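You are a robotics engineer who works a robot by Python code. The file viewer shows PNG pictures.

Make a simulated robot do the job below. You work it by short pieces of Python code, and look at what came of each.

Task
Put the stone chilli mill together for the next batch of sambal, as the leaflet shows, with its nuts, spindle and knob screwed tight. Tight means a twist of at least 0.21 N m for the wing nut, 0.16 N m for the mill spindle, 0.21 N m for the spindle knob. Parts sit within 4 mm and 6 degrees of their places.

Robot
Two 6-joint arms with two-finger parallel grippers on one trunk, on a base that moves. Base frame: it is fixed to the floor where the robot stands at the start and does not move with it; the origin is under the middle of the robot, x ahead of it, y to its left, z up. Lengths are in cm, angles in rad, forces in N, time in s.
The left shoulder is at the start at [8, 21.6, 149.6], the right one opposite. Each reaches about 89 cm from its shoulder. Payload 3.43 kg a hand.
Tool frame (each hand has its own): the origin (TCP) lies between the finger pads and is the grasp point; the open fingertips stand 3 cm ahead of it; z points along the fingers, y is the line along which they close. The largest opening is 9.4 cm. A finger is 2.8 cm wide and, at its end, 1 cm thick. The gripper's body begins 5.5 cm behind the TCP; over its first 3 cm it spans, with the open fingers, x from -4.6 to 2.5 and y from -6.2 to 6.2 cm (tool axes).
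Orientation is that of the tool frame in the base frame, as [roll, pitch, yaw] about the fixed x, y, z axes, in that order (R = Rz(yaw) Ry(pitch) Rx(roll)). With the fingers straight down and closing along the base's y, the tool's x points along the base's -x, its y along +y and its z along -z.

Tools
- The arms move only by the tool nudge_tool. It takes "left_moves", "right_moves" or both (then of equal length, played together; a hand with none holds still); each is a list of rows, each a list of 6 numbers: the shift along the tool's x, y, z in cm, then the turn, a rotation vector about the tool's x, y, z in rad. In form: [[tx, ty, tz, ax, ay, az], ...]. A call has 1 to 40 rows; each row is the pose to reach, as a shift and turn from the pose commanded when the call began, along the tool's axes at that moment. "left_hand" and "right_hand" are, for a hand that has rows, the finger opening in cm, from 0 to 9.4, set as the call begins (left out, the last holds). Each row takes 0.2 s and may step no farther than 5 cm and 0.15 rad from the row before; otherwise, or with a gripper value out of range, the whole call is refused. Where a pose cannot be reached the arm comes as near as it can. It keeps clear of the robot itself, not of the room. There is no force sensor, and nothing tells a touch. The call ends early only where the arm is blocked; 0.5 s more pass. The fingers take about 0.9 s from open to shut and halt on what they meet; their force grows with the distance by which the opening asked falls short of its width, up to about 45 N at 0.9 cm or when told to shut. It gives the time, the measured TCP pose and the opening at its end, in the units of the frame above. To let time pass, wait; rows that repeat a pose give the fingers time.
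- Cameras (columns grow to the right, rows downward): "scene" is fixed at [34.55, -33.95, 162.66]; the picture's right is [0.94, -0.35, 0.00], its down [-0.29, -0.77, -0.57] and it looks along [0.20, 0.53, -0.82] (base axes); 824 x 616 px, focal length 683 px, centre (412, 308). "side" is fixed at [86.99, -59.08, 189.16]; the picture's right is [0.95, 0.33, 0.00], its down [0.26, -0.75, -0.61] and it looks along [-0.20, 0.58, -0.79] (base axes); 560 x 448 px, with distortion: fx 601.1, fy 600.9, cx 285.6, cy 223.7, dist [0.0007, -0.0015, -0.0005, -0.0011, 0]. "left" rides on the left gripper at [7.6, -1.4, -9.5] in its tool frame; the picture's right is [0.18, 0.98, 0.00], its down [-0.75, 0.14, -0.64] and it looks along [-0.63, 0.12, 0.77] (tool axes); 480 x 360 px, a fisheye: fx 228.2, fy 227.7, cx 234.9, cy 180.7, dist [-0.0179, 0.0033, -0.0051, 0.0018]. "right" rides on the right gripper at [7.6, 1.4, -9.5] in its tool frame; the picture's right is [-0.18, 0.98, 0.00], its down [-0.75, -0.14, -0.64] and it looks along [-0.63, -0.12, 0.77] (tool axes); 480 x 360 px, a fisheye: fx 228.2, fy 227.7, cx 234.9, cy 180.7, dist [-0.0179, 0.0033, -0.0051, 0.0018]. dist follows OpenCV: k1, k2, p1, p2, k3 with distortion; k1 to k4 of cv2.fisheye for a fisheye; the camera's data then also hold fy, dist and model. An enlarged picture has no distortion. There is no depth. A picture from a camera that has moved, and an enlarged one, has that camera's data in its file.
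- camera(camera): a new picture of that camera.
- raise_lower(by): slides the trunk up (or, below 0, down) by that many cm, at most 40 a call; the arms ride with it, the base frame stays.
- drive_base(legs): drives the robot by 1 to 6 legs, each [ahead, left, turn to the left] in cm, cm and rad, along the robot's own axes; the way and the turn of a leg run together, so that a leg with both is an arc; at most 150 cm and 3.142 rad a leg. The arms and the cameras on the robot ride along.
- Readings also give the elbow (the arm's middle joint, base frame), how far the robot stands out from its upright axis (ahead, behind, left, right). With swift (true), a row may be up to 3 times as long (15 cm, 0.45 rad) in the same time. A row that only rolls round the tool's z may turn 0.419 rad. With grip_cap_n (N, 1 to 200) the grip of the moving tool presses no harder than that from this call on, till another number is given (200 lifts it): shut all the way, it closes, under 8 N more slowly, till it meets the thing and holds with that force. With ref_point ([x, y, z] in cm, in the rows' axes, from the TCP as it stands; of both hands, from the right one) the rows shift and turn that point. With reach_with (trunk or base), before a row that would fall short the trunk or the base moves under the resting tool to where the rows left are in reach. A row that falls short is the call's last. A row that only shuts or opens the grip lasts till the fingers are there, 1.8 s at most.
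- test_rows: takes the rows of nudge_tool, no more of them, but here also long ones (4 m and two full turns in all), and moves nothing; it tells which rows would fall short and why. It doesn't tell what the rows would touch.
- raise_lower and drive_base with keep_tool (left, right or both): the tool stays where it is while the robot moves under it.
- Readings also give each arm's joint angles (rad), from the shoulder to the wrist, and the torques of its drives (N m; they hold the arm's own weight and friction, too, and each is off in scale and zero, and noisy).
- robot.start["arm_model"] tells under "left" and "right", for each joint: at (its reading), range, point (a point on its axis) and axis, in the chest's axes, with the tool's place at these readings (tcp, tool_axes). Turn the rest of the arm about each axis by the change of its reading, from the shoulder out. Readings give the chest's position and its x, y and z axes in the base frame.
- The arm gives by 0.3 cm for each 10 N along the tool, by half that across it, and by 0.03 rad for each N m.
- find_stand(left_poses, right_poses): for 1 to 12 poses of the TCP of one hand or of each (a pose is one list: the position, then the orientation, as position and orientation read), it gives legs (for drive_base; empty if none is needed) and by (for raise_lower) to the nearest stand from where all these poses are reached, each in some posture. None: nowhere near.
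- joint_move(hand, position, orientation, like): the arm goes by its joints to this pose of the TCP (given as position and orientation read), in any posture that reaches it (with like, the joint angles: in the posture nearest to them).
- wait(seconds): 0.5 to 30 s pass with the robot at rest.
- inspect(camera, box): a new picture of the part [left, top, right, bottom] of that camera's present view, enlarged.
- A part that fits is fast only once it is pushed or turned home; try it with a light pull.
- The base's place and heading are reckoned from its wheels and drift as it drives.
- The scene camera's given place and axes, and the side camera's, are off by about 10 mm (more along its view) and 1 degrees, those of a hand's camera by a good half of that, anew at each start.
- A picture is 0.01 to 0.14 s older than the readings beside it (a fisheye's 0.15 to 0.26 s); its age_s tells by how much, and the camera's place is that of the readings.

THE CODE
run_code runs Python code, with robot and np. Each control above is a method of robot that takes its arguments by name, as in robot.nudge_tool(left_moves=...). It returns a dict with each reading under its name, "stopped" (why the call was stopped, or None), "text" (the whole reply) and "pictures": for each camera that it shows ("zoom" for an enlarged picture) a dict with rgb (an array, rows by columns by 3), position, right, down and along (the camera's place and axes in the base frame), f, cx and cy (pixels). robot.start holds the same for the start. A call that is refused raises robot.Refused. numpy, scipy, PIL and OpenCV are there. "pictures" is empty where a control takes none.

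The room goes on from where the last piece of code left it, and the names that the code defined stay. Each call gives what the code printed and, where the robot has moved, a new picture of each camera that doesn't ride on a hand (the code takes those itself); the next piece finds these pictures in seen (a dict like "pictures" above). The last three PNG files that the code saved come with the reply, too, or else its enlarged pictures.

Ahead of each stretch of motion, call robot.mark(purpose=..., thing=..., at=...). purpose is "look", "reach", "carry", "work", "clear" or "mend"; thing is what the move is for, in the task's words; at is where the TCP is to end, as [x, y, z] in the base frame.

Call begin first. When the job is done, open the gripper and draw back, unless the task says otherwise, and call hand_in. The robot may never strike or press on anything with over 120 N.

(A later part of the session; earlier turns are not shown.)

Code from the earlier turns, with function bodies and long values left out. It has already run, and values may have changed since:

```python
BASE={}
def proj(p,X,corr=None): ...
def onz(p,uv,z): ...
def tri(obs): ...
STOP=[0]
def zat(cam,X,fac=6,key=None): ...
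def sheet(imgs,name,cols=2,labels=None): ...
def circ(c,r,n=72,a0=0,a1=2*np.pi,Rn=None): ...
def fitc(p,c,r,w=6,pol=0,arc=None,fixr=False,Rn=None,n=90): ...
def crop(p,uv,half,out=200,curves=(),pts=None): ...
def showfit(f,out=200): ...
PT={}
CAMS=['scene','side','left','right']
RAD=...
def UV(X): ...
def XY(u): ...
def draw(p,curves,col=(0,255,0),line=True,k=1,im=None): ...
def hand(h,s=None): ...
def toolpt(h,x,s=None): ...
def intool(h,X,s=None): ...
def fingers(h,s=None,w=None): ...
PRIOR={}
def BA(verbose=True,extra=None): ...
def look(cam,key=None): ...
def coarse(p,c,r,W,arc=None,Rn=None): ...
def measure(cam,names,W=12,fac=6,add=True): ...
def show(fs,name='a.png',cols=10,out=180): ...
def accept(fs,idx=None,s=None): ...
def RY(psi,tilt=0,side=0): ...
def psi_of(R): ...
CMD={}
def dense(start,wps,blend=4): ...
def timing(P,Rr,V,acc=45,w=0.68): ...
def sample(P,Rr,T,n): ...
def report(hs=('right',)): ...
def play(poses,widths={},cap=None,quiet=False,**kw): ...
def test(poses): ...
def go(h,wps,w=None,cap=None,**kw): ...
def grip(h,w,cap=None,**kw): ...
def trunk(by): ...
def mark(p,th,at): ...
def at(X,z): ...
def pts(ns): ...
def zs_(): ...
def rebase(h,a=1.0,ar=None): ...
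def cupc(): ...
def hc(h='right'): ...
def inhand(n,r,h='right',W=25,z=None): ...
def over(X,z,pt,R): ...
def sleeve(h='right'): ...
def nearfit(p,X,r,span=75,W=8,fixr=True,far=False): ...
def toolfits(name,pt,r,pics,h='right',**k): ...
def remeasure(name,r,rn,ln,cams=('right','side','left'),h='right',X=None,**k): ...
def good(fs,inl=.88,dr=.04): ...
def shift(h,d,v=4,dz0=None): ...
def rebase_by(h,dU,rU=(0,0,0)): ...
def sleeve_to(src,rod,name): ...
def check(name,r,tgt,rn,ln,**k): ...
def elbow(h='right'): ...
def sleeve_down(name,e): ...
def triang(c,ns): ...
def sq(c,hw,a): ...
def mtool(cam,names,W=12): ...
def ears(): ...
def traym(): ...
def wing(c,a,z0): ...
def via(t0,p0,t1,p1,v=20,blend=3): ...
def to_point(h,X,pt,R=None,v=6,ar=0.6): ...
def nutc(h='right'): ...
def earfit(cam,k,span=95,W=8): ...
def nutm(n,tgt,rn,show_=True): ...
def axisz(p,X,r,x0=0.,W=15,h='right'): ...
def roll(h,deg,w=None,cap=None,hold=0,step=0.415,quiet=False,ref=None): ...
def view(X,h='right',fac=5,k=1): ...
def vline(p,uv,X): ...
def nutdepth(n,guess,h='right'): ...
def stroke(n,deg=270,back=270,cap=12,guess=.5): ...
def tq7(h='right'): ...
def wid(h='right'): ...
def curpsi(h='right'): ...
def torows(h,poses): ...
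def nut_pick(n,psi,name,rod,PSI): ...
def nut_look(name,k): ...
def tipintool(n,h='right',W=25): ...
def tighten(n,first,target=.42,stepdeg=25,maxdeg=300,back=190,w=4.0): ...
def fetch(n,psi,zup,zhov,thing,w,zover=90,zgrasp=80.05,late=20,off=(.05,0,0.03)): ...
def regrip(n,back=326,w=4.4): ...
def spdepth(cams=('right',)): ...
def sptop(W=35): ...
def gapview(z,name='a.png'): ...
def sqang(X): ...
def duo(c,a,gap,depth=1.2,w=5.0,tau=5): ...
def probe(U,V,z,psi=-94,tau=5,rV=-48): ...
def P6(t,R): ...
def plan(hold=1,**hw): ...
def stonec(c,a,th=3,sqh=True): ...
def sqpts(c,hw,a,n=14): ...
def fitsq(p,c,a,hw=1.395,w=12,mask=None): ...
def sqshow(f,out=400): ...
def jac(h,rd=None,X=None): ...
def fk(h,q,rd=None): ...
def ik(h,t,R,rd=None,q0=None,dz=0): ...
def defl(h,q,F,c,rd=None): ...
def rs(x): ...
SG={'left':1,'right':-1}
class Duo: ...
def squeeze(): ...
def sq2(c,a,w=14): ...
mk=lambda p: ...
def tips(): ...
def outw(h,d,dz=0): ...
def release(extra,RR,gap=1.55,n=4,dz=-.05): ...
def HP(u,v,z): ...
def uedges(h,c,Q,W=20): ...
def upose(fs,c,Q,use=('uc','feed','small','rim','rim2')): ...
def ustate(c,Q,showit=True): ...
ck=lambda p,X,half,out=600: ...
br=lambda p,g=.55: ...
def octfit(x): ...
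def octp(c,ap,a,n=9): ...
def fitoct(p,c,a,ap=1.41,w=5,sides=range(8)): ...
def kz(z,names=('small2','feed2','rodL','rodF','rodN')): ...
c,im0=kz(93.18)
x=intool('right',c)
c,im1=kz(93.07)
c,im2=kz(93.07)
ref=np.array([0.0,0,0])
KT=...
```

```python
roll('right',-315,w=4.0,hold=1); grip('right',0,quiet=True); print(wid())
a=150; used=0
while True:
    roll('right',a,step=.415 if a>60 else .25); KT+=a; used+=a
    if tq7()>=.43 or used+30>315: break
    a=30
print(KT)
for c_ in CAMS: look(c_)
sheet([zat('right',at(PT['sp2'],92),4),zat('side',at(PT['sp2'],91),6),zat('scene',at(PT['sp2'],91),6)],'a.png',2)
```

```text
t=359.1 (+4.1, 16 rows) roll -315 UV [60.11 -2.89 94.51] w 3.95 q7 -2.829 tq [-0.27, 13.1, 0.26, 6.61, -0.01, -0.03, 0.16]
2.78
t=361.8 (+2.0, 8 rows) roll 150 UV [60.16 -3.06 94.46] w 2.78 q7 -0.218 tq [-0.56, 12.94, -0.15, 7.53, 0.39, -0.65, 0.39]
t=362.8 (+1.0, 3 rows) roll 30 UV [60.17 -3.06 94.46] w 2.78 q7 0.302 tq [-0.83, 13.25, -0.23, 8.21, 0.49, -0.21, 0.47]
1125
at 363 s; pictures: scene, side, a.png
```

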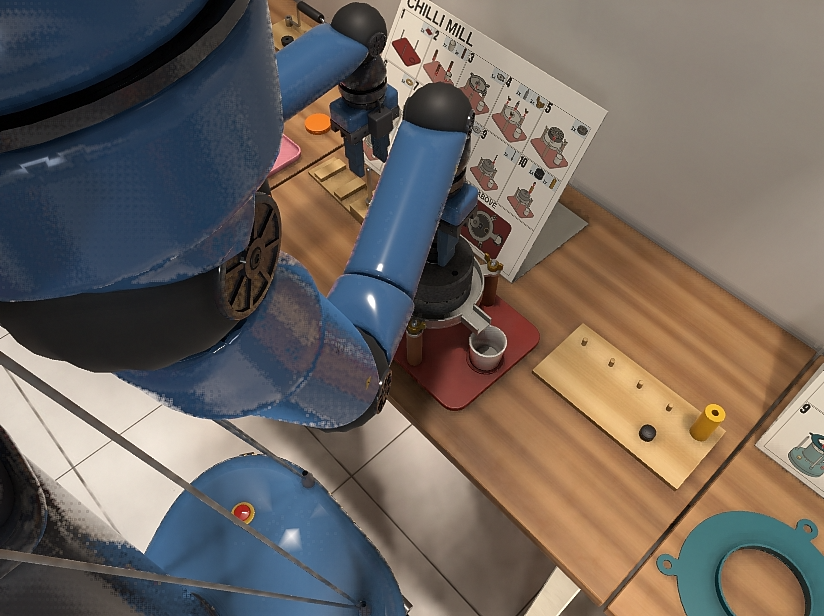

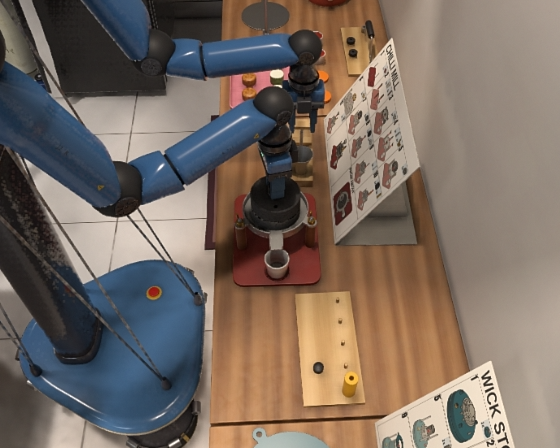

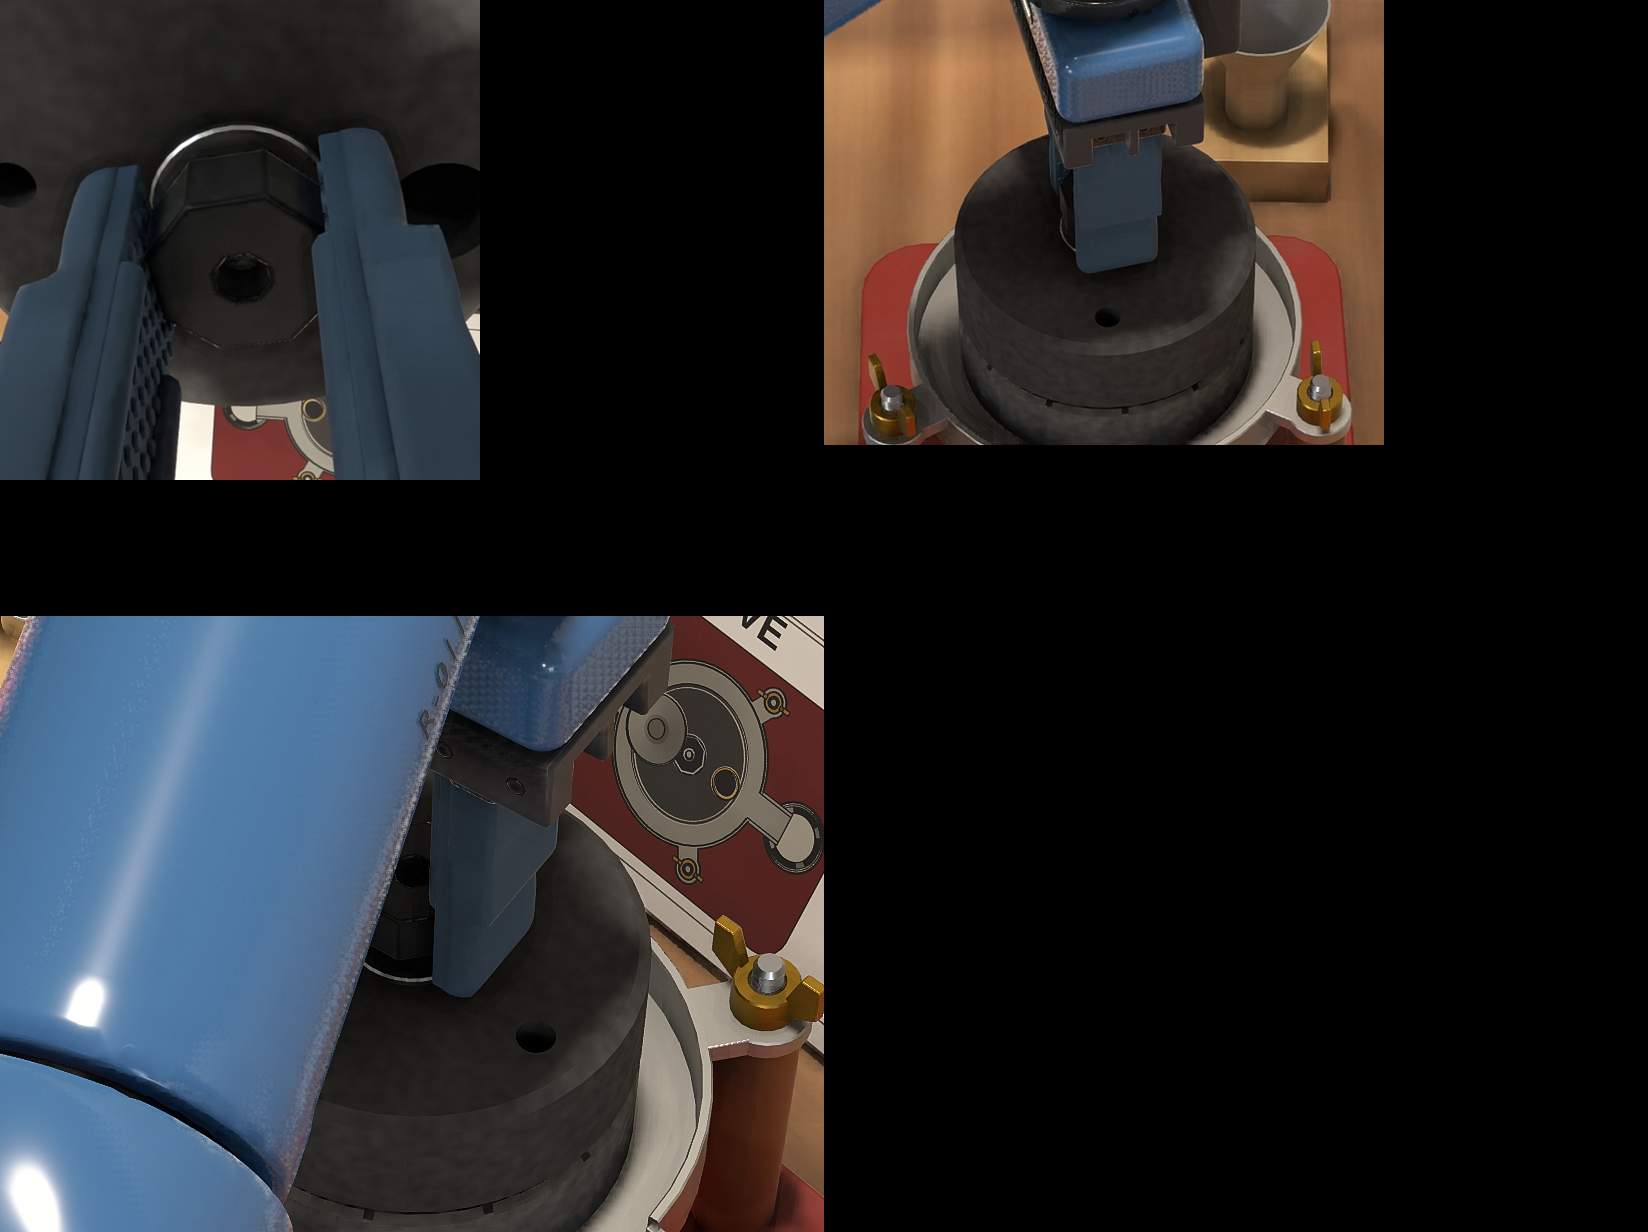

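```python
fs=measure('left',['pin'],W=15); 
col=fitc(zat('left',at(PT['pin'],78.95),6),at(PT['pin'],78.95),.6,w=6); print('collar',UV(col['c']),col['r'],col['inl'])
mark('clear','spindle knob',CMD['right'][0]+[0,0,3.5])
grip('right',3.9)
TY=15; RYL=RY(0,TY); YP=np.array([0.0,0,0.6])   # tool point that sits on the sleeve's axis, 0.6 below its top
gY=over(PT['yel'],PT['yel'][2]-.65,YP,RYL); print('yellow grasp',UV(gY),'lowest tip z',(gY+RYL@[1.4,0,3])[2])
tr,Rr0=CMD['right']
wr=[(at(tr,97.6),Rr0,12,1.3),(XY([67.5,-26,95.5]),RY(3,9),20,5),(gY+[0,0,4.6],RYL,16)]
t,R=CMD['left']; w=to_point('left',PT['pin'],[0,0,-2.0],RY(-90),6,ar=.6)
pl=plan(left=[(at(w[0],89.9),w[1],5,.3),w])['left']; pr=plan(right=wr)['right']; n=len(pr); pl=[CMD['left']]*(n-len(pl))+pl
ps={'left':pl,'right':pr}; print(n,test(ps))
print(test({'right':pr+[(gY+[0,0,2],RYL),(gY,RYL)]}))
sheet([showfit(col,400)],'a.png',1)
```

```text
collar [67.425 19.65  78.95 ] 0.5895260370195095 0.4888888888888889
t=363.7 right UV [60.13 -2.92 94.45] psi 11.0 err [-0.01  0.13 -0.06] [ 2. -2. -0.] w 3.88 q [-0.518, 0.255, 0.0, 1.56, 0.002, -1.813, 0.316] tq [0.36, 13.51, -0.55, 7.22, 0.01, -0.15, 0.03] chest 144.91
yellow grasp [ 72.974 -42.739  83.024] lowest tip z 79.7639655256217
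16 every row is in reach
every row is in reach
at 364 s; pictures: scene, side, a.png
```

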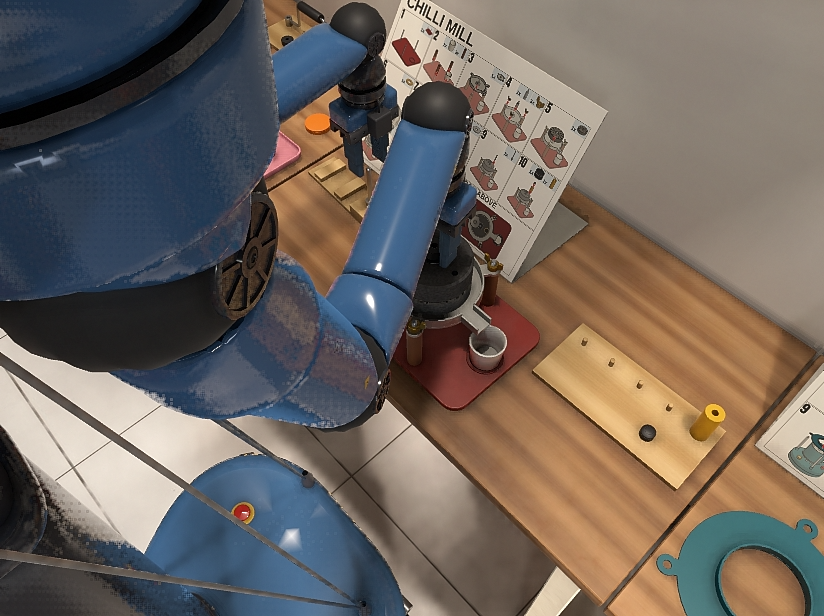

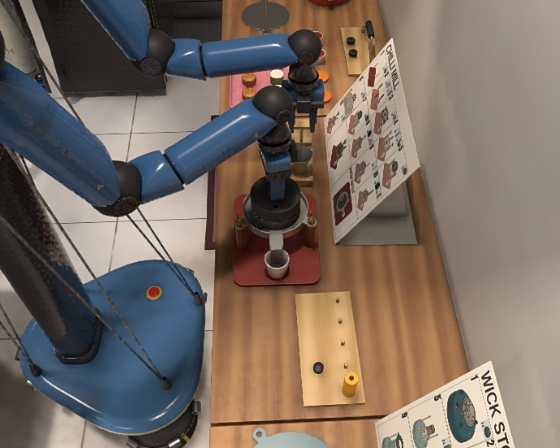

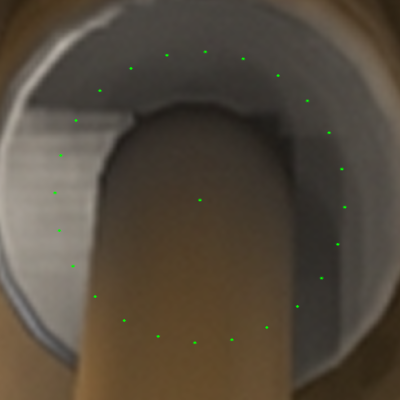

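```python
mark('reach','handle pin',w[0])
play(ps,{'left':2.2})
for c_ in CAMS: look(c_)
fs=measure('right',['yel'],W=25)+measure('left',['pin'],W=30)+measure('scene',['feed2','small2'],W=10)+measure('side',['feed2','small2'],W=10)
show(fs,'b.png',out=220)
sheet([draw(BASE['left'],fingers('left'),k=1.6),draw(BASE['right'],fingers('right'),k=1.6),zat('scene',at(PT['sp2'],89),6),zat('scene',at(PT['pin'],82),6)],'a.png',2)
```

```text
t=367.1 left UV [67.41 19.57 84.73] psi -90.0 err [ 0.07 -0.16 -0.03] [ 2.  1. -0.] w 2.16 q [0.033, 0.305, 0.0, 1.183, 0.0, -1.489, -1.593] tq [-0.01, 14.57, 0.13, 7.78, 0.13, 0.24, -0.04] chest 144.91
t=367.1 right UV [ 73.08 -42.69  87.46] psi 0.2 err [ 0.11  0.05 -0.16] [2. 5. 5.] w 3.88 q [0.36, 0.442, 0.0, 1.038, 0.099, -1.243, -0.396] tq [-0.29, 15.82, 0.09, 7.18, -0.02, 0.06, 0.11] chest 144.91
at 367 s; pictures: scene, side, b.png, a.png
```

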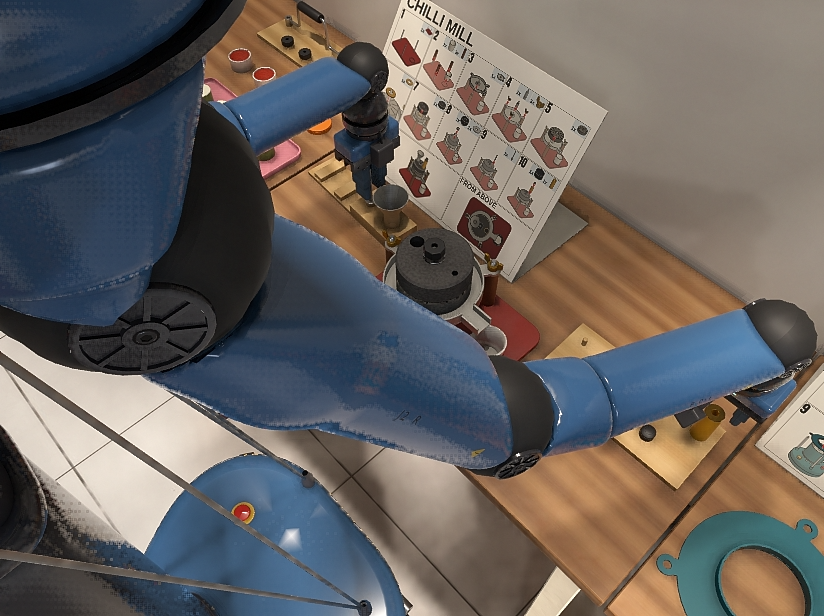

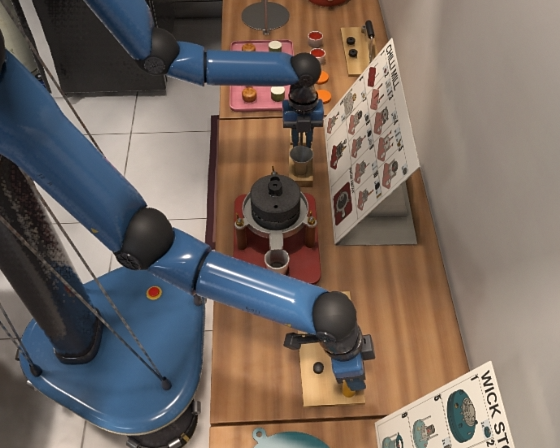

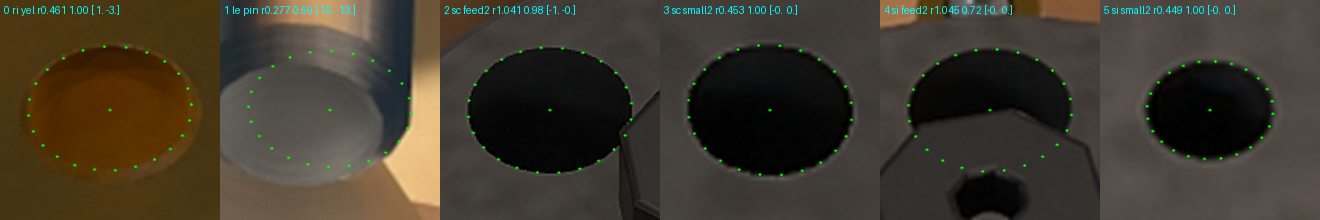

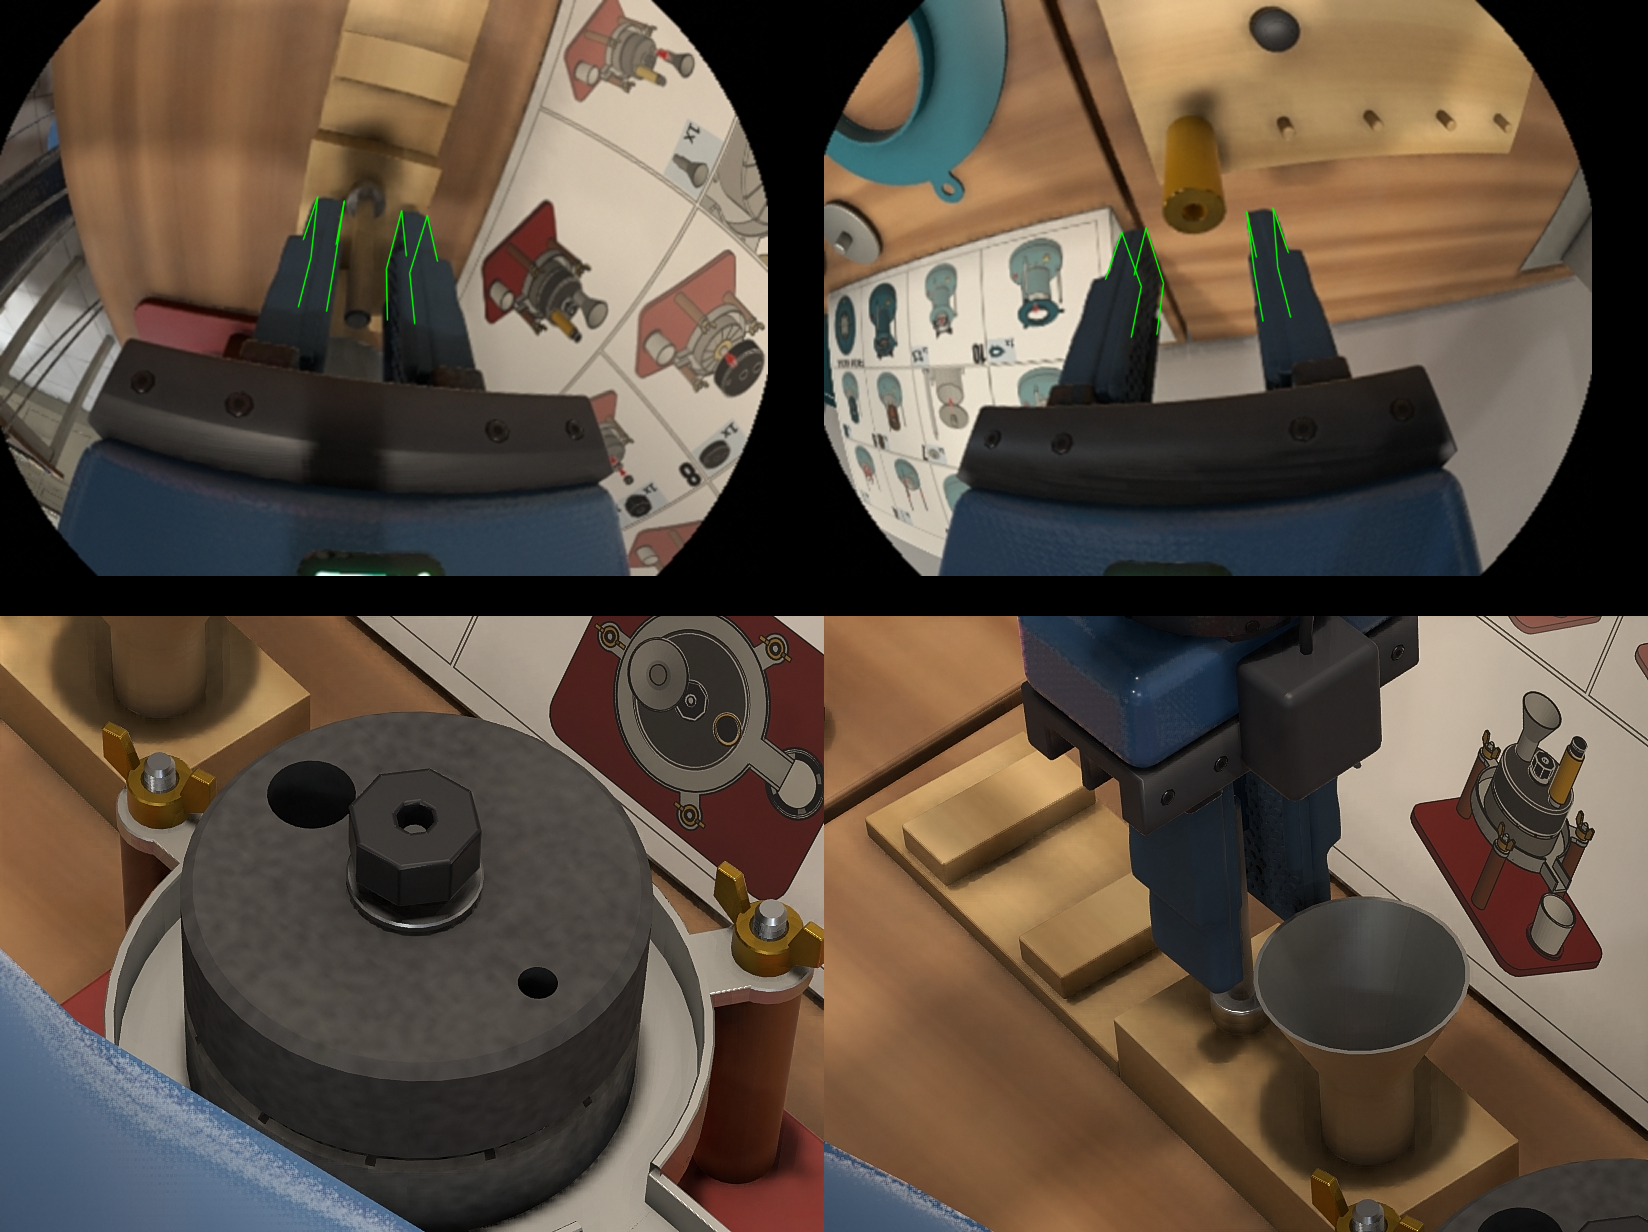

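```python
p=fs[1]['p']; X0=onz(p,proj(p,PT['pin'])[0]+[-4,-7],PT['pin'][2]); f=fitc(p,X0,.275,w=3); f['n']='pin'; print(f['uv']-proj(p,PT['pin'])[0],f['r'],f['inl']); im0=showfit(f,300)
accept([fs[0]],s=.6); accept([f],s=1.0); accept(fs,[2,3,5],s=.6); BA(False); hc('left'); hc('right'); pts(['feed2','small2','pin','yel'])
print('pin top in tool',intool('left',PT['pin']))
wl=to_point('left',PT['pin']+XY([.02,0,0]),[0,0,intool('left',PT['pin'])[2]],RY(-90),2,ar=.3)
wr=to_point('right',PT['yel']-[0,0,.65],YP,RYL,7,ar=.6)
pr=plan(right=[(at(wr[0],86.8),wr[1],5,.3),wr])['right']; pl=[wl[:2]]*len(pr)
ps={'left':pl,'right':pr}; print(len(pr),test(ps))
mark('reach','yellow handle sleeve',wr[0])
play(ps)
play({h:[CMD[h]] for h in SG},{'left':0,'right':0})
for c_ in CAMS: look(c_)
sheet([zat('left',toolpt('left',[0,0,2]),2.5),zat('right',toolpt('right',[0,0,1.5]),3),im0],'a.png',3)
```

```text
[ 0.926 -5.41 ] 0.29326544266868076 0.9111111111111111
hand-cmd left [ 0.142 -0.231  0.013] [ 1.6  0.6 -0.7]
hand-cmd right [ 0.143  0.125 -0.201] [1.4 5.9 6.2]
feed2 UV [60.285  0.499 90.585] [0.015 0.015 0.024]
small2 UV [60.233 -7.083 90.576] [0.015 0.015 0.024]
pin UV [67.343 19.654 86.643] [0.023 0.026 0.033]
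yel UV [ 73.129 -42.737  83.092] [0.025 0.024 0.031]
pin top in tool [ 0.163 -0.138 -1.872]
6 every row is in reach
t=368.6 left UV [67.23 19.64 84.73] psi -90.0 err [ 0.01 -0.25 -0.03] [ 1.  1. -0.] w 2.16 q [0.037, 0.3, 0.0, 1.192, 0.0, -1.492, -1.599] tq [0.13, 13.81, 0.19, 7.67, 0.07, 0.09, -0.16] chest 144.91
t=368.6 right UV [ 72.96 -42.76  83.09] psi -0.2 err [ 0.13  0.11 -0.13] [ 4. -1.  2.] w 3.88 q [0.365, 0.475, 0.0, 0.841, 0.112, -1.07, -0.414] tq [-0.17, 16.7, -0.02, 6.97, 0.05, 0.2, 0.07] chest 144.91
t=369.6 left UV [67.26 19.64 84.7 ] psi -90.0 err [ 0.04 -0.25 -0.06] [ 1.  1. -0.] w 0.67 q [0.037, 0.3, 0.0, 1.189, 0.0, -1.491, -1.599] tq [0.24, 13.29, -0.57, 8.32, 0.08, 0.13, -0.1] chest 144.91
t=369.6 right UV [ 72.9  -42.75  83.16] psi -0.2 err [ 0.06  0.11 -0.06] [ 4. -1.  2.] w 2.5 q [0.365, 0.475, 0.0, 0.843, 0.112, -1.072, -0.412] tq [0.23, 16.87, -0.2, 6.63, 0.01, 0.11, 0.06] chest 144.91
at 370 s; pictures: scene, side, a.png
```

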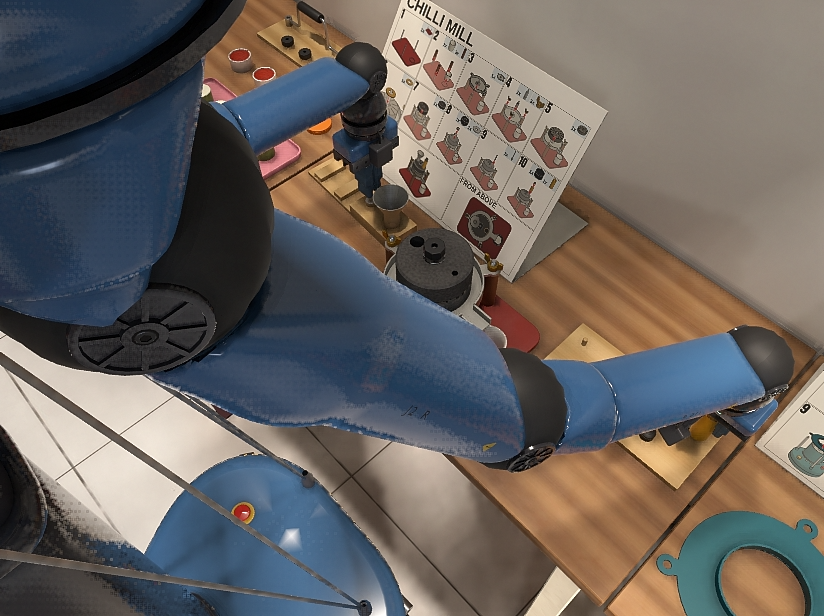

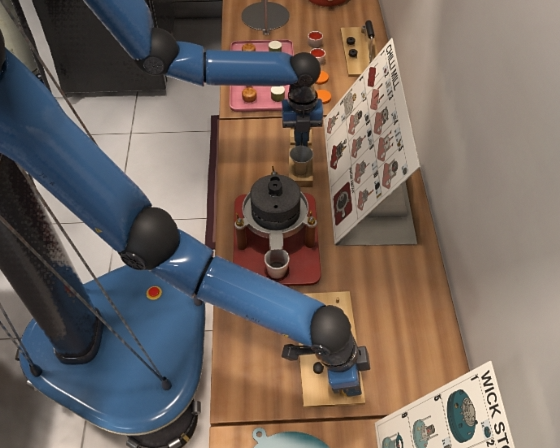

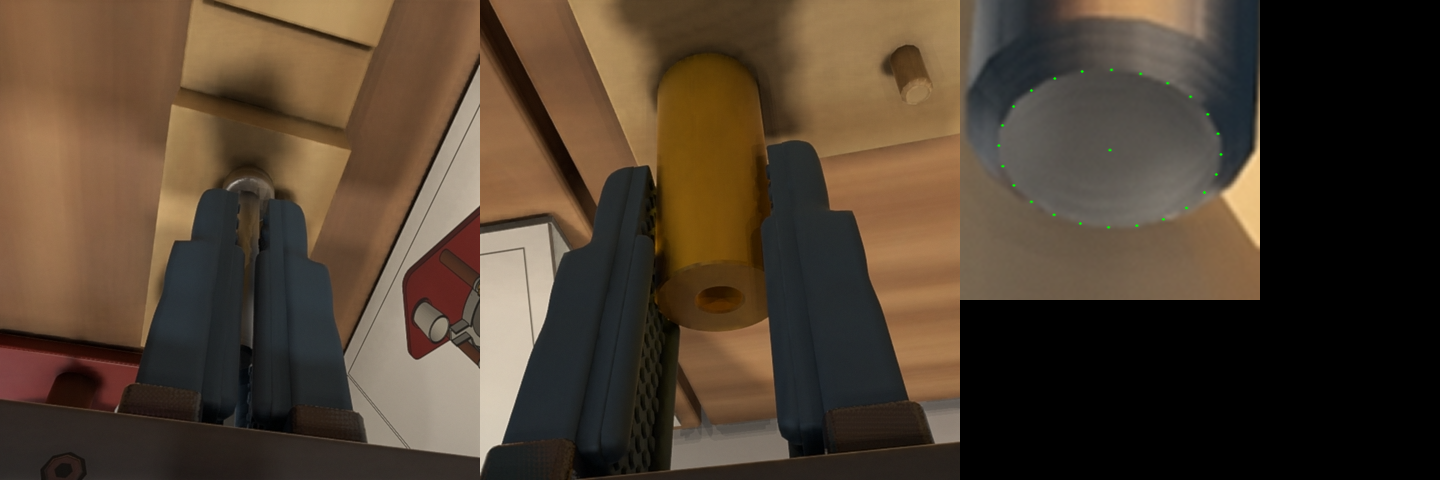

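```python
sG=STOP[0]
pY=zat('right',PT['yel'],6); fY=fitc(pY,coarse(pY,PT['yel'],.455,20),.455,w=3); print('yel in tool',intool('right',fY['c']),fY['r'],fY['inl'])
PT['@Ry']=intool('right',fY['c']); RAD['@Ry']=.455; PRIOR['@Ry']=(PT['@Ry'].copy(),.07); YAX=hand('right')[1].T@[0,0,-1]; print(YAX)
PT['@Lpt']=intool('left',PT['pin']); PAX=hand('left')[1].T@[0,0,-1]; print(PT['@Lpt'],PAX)
mark('carry','handle pin',at(PT['small2'],97))
trunk(4.7)
for c_ in CAMS: look(c_)
Xp=toolpt('left',[0,0,7]); pp={c_:zat(c_,Xp,6) for c_ in('left','scene','side')}
sheet([draw(pp[c_],[toolpt('left',[[0,0,z] for z in(3,5,6,7,8,9)])],line=False,k=k) for c_,k in(('left',1.5),('scene',1),('side',1.4))]+[zat('right',toolpt('right',[-1,0,4]),3)],'a.png',2)
```

```text
yel in tool [-0.229 -0.019  0.049] 0.45446668673481205 0.9333333333333333
[ 0.263 -0.002  0.965]
[ 0.     0.04  -1.977] [-0.002  0.001  1.   ]
t=370.8 left UV [67.41 19.68 89.45] psi -90.0 err [ 0.18 -0.21 -0.01] [ 1.  2. -0.] w 0.67 q [0.038, 0.298, 0.0, 1.199, 0.0, -1.499, -1.599] tq [0.27, 13.53, -0.5, 8.39, 0.14, 0.0, -0.12] chest 149.38
t=370.8 right UV [ 72.98 -42.95  87.87] psi -0.2 err [ 0.15 -0.08 -0.05] [ 5. -1.  2.] w 2.5 q [0.363, 0.473, 0.0, 0.853, 0.112, -1.08, -0.41] tq [-0.1, 15.76, -0.15, 7.23, 0.02, 0.03, 0.1] chest 149.38
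at 371 s; pictures: scene, side, a.png
```

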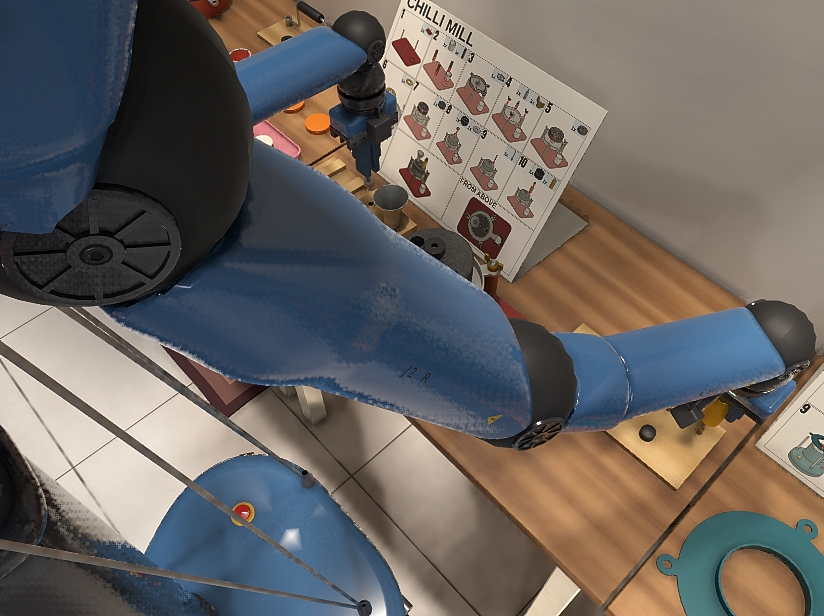

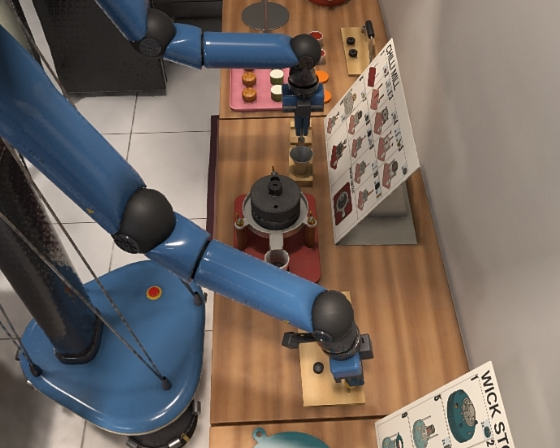

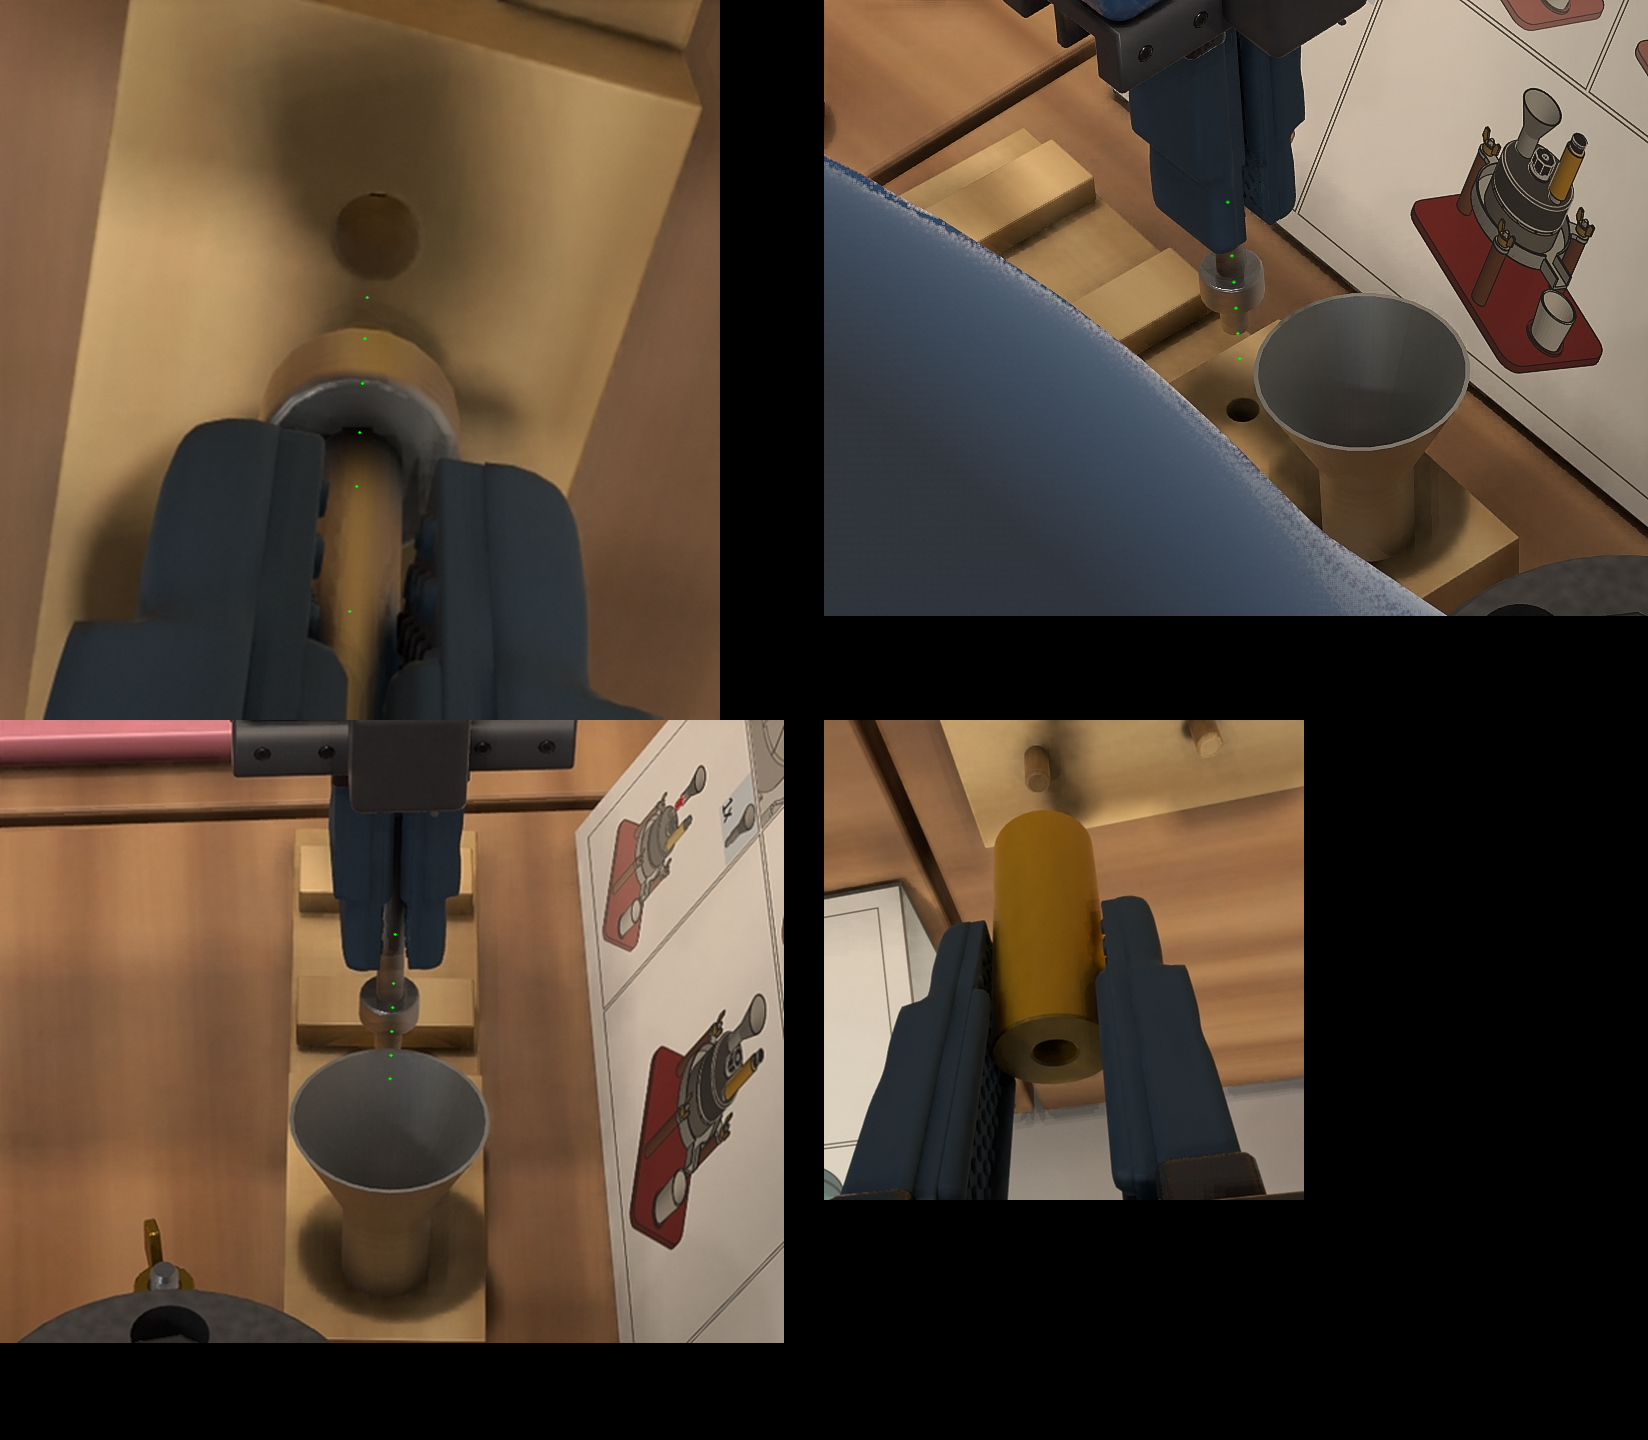

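```python
ims=[]
for c_,hw in(('scene',60),('side',50),('left',110)):
    p=pp[c_]; Xc=toolpt('left',[0,0,6.6]); ims.append(crop(p,proj(p,Xc)[0],hw,600,[proj(p,circ(toolpt('left',[0,0,5.68]),.8,24)),proj(p,circ(toolpt('left',[0,0,6.35]),.85,24)),proj(p,circ(toolpt('left',[0,0,7.75]),.3,12))]))
sheet(ims,'a.png',3)
Xh=at(PT['pin'],78.32); fh=[fitc(pp[c_],coarse(pp[c_],Xh,.44,14),.44,w=3) for c_ in('left','scene')]
Xh,e=tri([(f['p'],f['uv']) for f in fh]); print('block hole',UV(Xh),e,[(f['r'],f['inl']) for f in fh],'in tool at grasp',intool('left',Xh,sG))
```

```text
block hole [67.428 19.67  78.378] [0.079 0.079] [(np.float64(0.48464140741327194), np.float64(0.8555555555555555)), (np.float64(0.47157601609308086), np.float64(1.0))] in tool at grasp [0.003 0.13  6.289]
at 371 s; pictures: a.png
```

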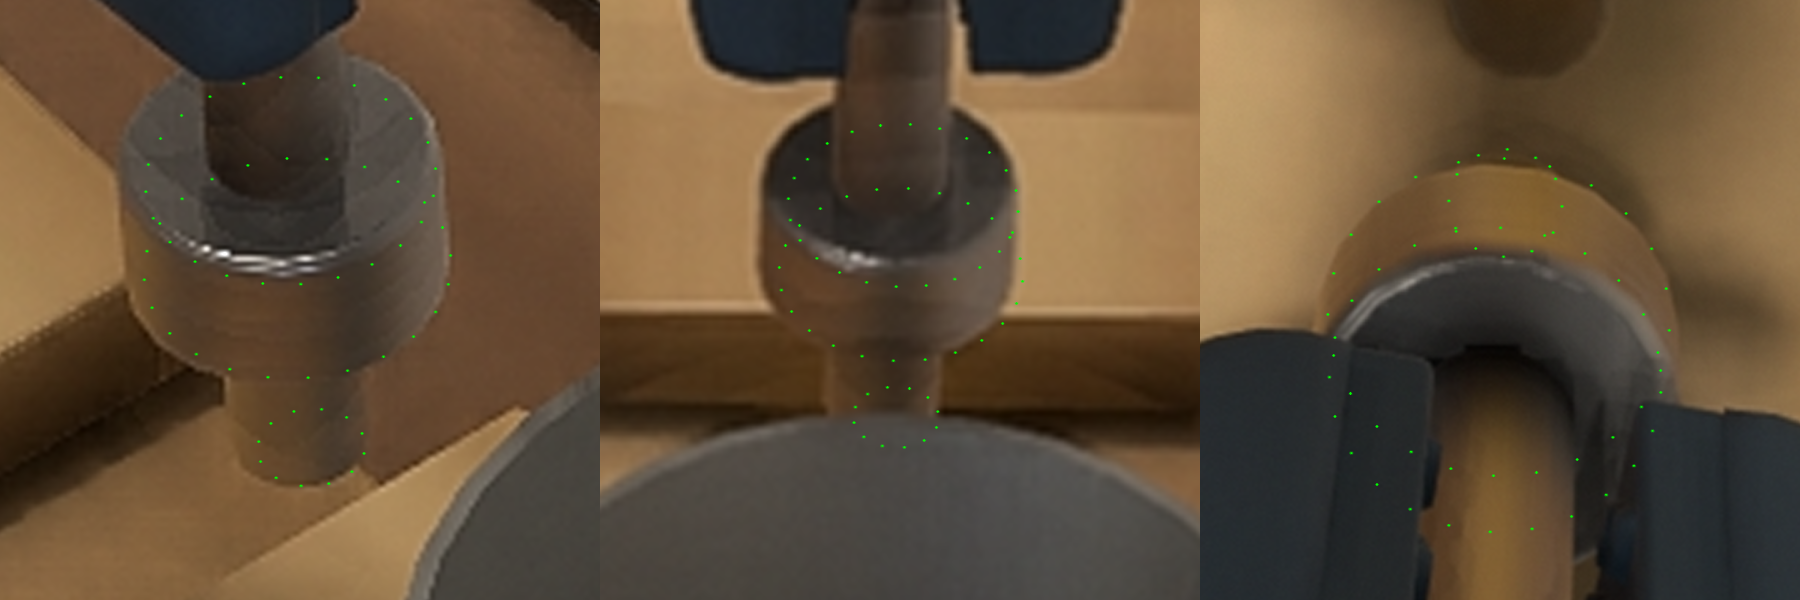

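```python
PTIP=np.array([0,0,7.7]); t,R=CMD['left']; Rp=RY(-90)
w1=to_point('left',at(PT['small2'],94.2),PTIP,Rp,18,ar=.3); w2=to_point('left',at(PT['small2'],91.2),PTIP,Rp,6,ar=.3)
wl=[(at(t,96.5),R,16,3),(XY([63.5,5,102]),Rp,20,4),(w1[0],w1[1],18,1.0),w2]
ps=plan(left=wl); print(len(ps['left']),test(ps))
for l in ps['left']: print(UV(l[0]+l[1]@PTIP).round(1),end=' | ')
play(ps)
for c_ in CAMS: look(c_)
fs=measure('left',['feed2','rodL','rodN','rodF','fun'],W=20); show(fs,'b.png',out=220)
Xp=toolpt('left',[0,0,7]); pp={c_:zat(c_,Xp,6) for c_ in('left','scene','side')}
sheet([draw(BASE['left'],[],k=1.6),draw(pp['left'],[circ(PT['small2'],.45)],k=1.4),pp['scene'],draw(pp['side'],[],k=1.4)],'a.png',2)
```

```text
15 every row is in reach
[67.2 19.9 82.5] | [67.2 19.9 84.9] | [67.1 19.5 87.9] | [66.5 16.8 89.9] | [65.6 13.4 91.2] | [64.8 10.  92.4] | [63.9  6.6 93.6] | [63.   3.3 94.2] | [62.1  0.  94.3] | [61.1 -3.2 94.3] | [60.3 -6.1 94.3] | [60.  -6.9 93.1] | [60.  -6.9 92. ] | [60.  -6.9 91.3] | [60.  -6.9 91.3] | t=374.1 left UV [60.36 -7.16 98.89] psi -90.0 err [ 0.35 -0.21 -0.12] [ 2.  2. -1.] w 0.67 q [-0.578, 0.307, 0.0, 1.485, 0.0, -1.794, -0.984] tq [0.41, 14.08, -0.01, 7.84, 0.08, 0.14, -0.09] chest 149.46
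at 374 s; pictures: scene, side, b.png, a.png
```

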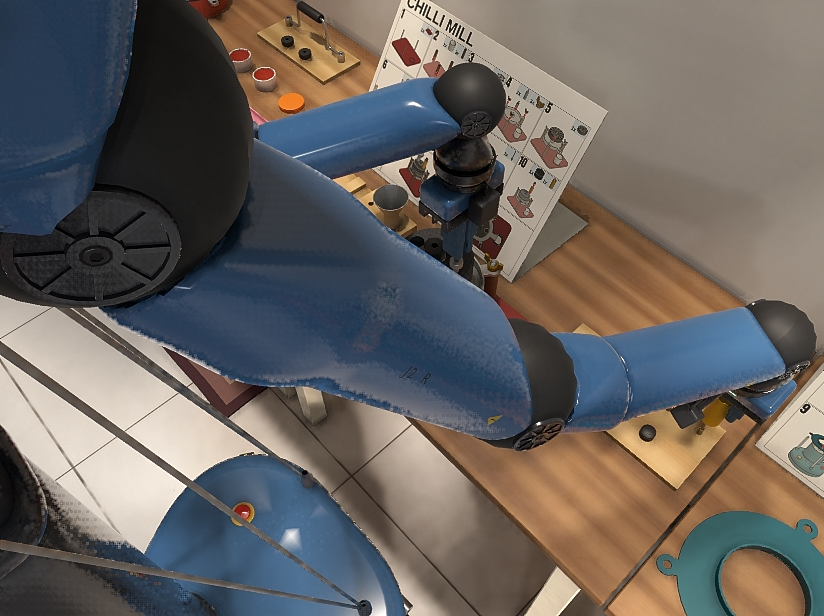

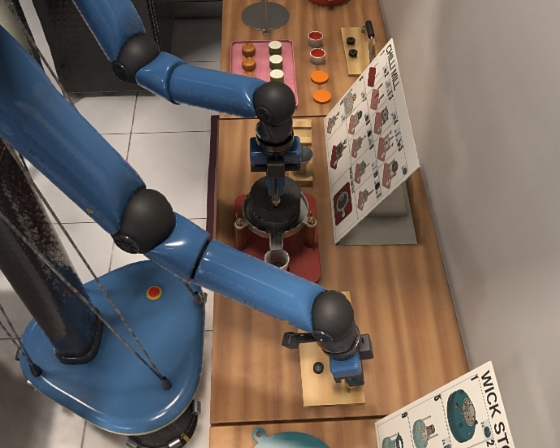

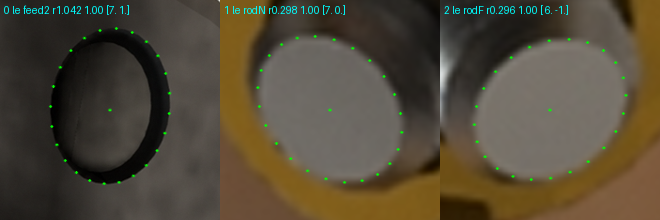

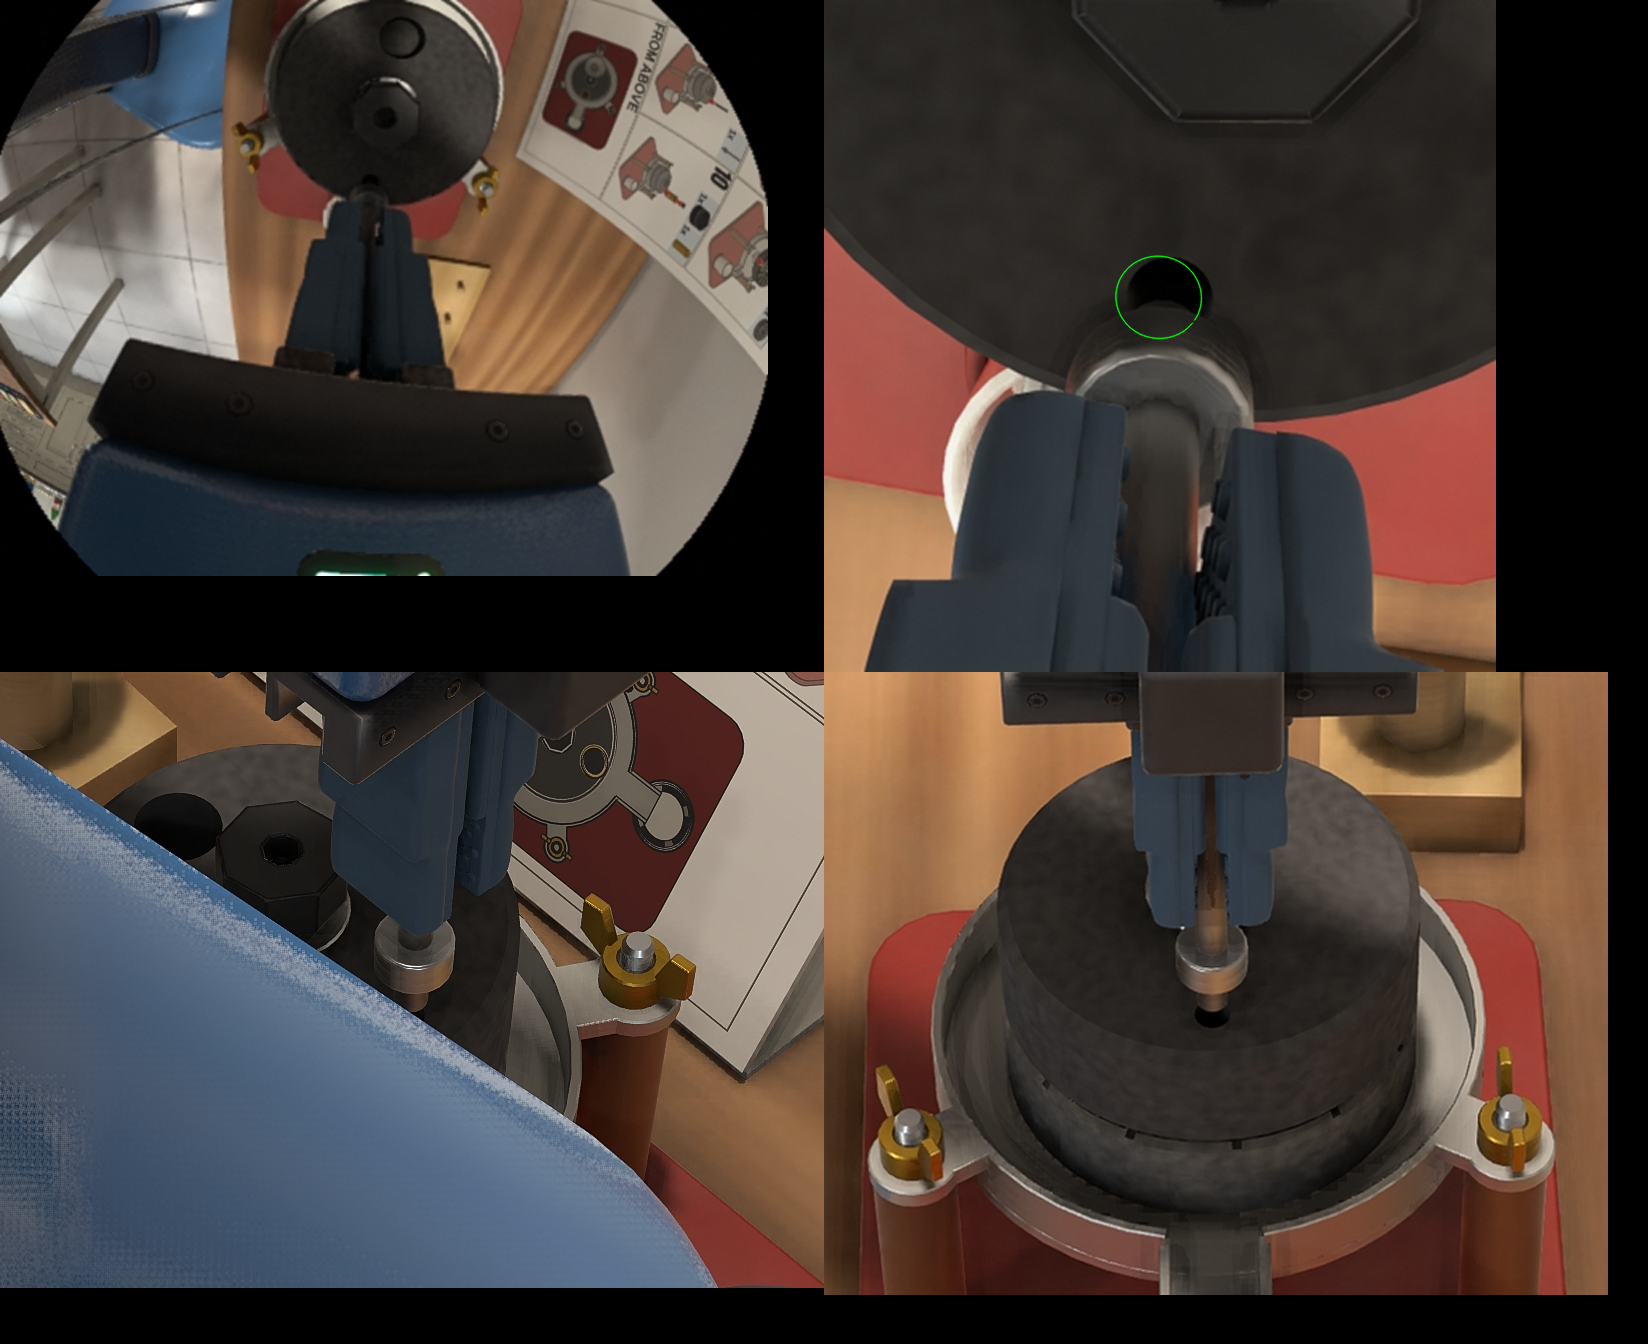

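```python
accept(fs,s=.6); BA(False); hc('left')
print('model tip',UV(toolpt('left',PTIP)),'hole',UV(PT['small2']))
Xb=toolpt('left',[0,0,6.3]); ims=[]; ob=[]
for c_ in('scene','side','left'):
    p=pp[c_]
    if c_=='left': p=dict(p); p['rgb']=br(pp[c_],.5); p['key']+='b'
    f=nearfit(p,Xb,.89,span=70,W=4); ob.append((p,f['uv'])); print(c_,f['d'],f['inl'])
    ims.append(crop(p,f['uv'],{'scene':60,'side':50,'left':110}[c_],600,[proj(p,circ(f['c'],.89,24)),proj(p,circ(f['c']+[0,0,.72],.89,24)),proj(p,circ(f['c']-[0,0,1.4],.3,12))]))
Xc,e=tri(ob); print('collar bottom',UV(Xc),e,'in tool',intool('left',Xc))
sheet(ims,'a.png',3)
```

```text
hand-cmd left [ 0.196 -0.228 -0.122] [ 2.2  2.8 -2. ]
model tip [60.196 -7.16  91.189] hole [60.232 -7.084 90.575]
scene [ 2.926 -0.045] 1.0
side [0.908 1.065] 1.0
left [-0.965  3.405] 0.8555555555555555
collar bottom [60.219 -7.216 92.603] [0.017 0.011 0.026] in tool [-0.053  0.02   6.286]
at 374 s; pictures: a.png
```

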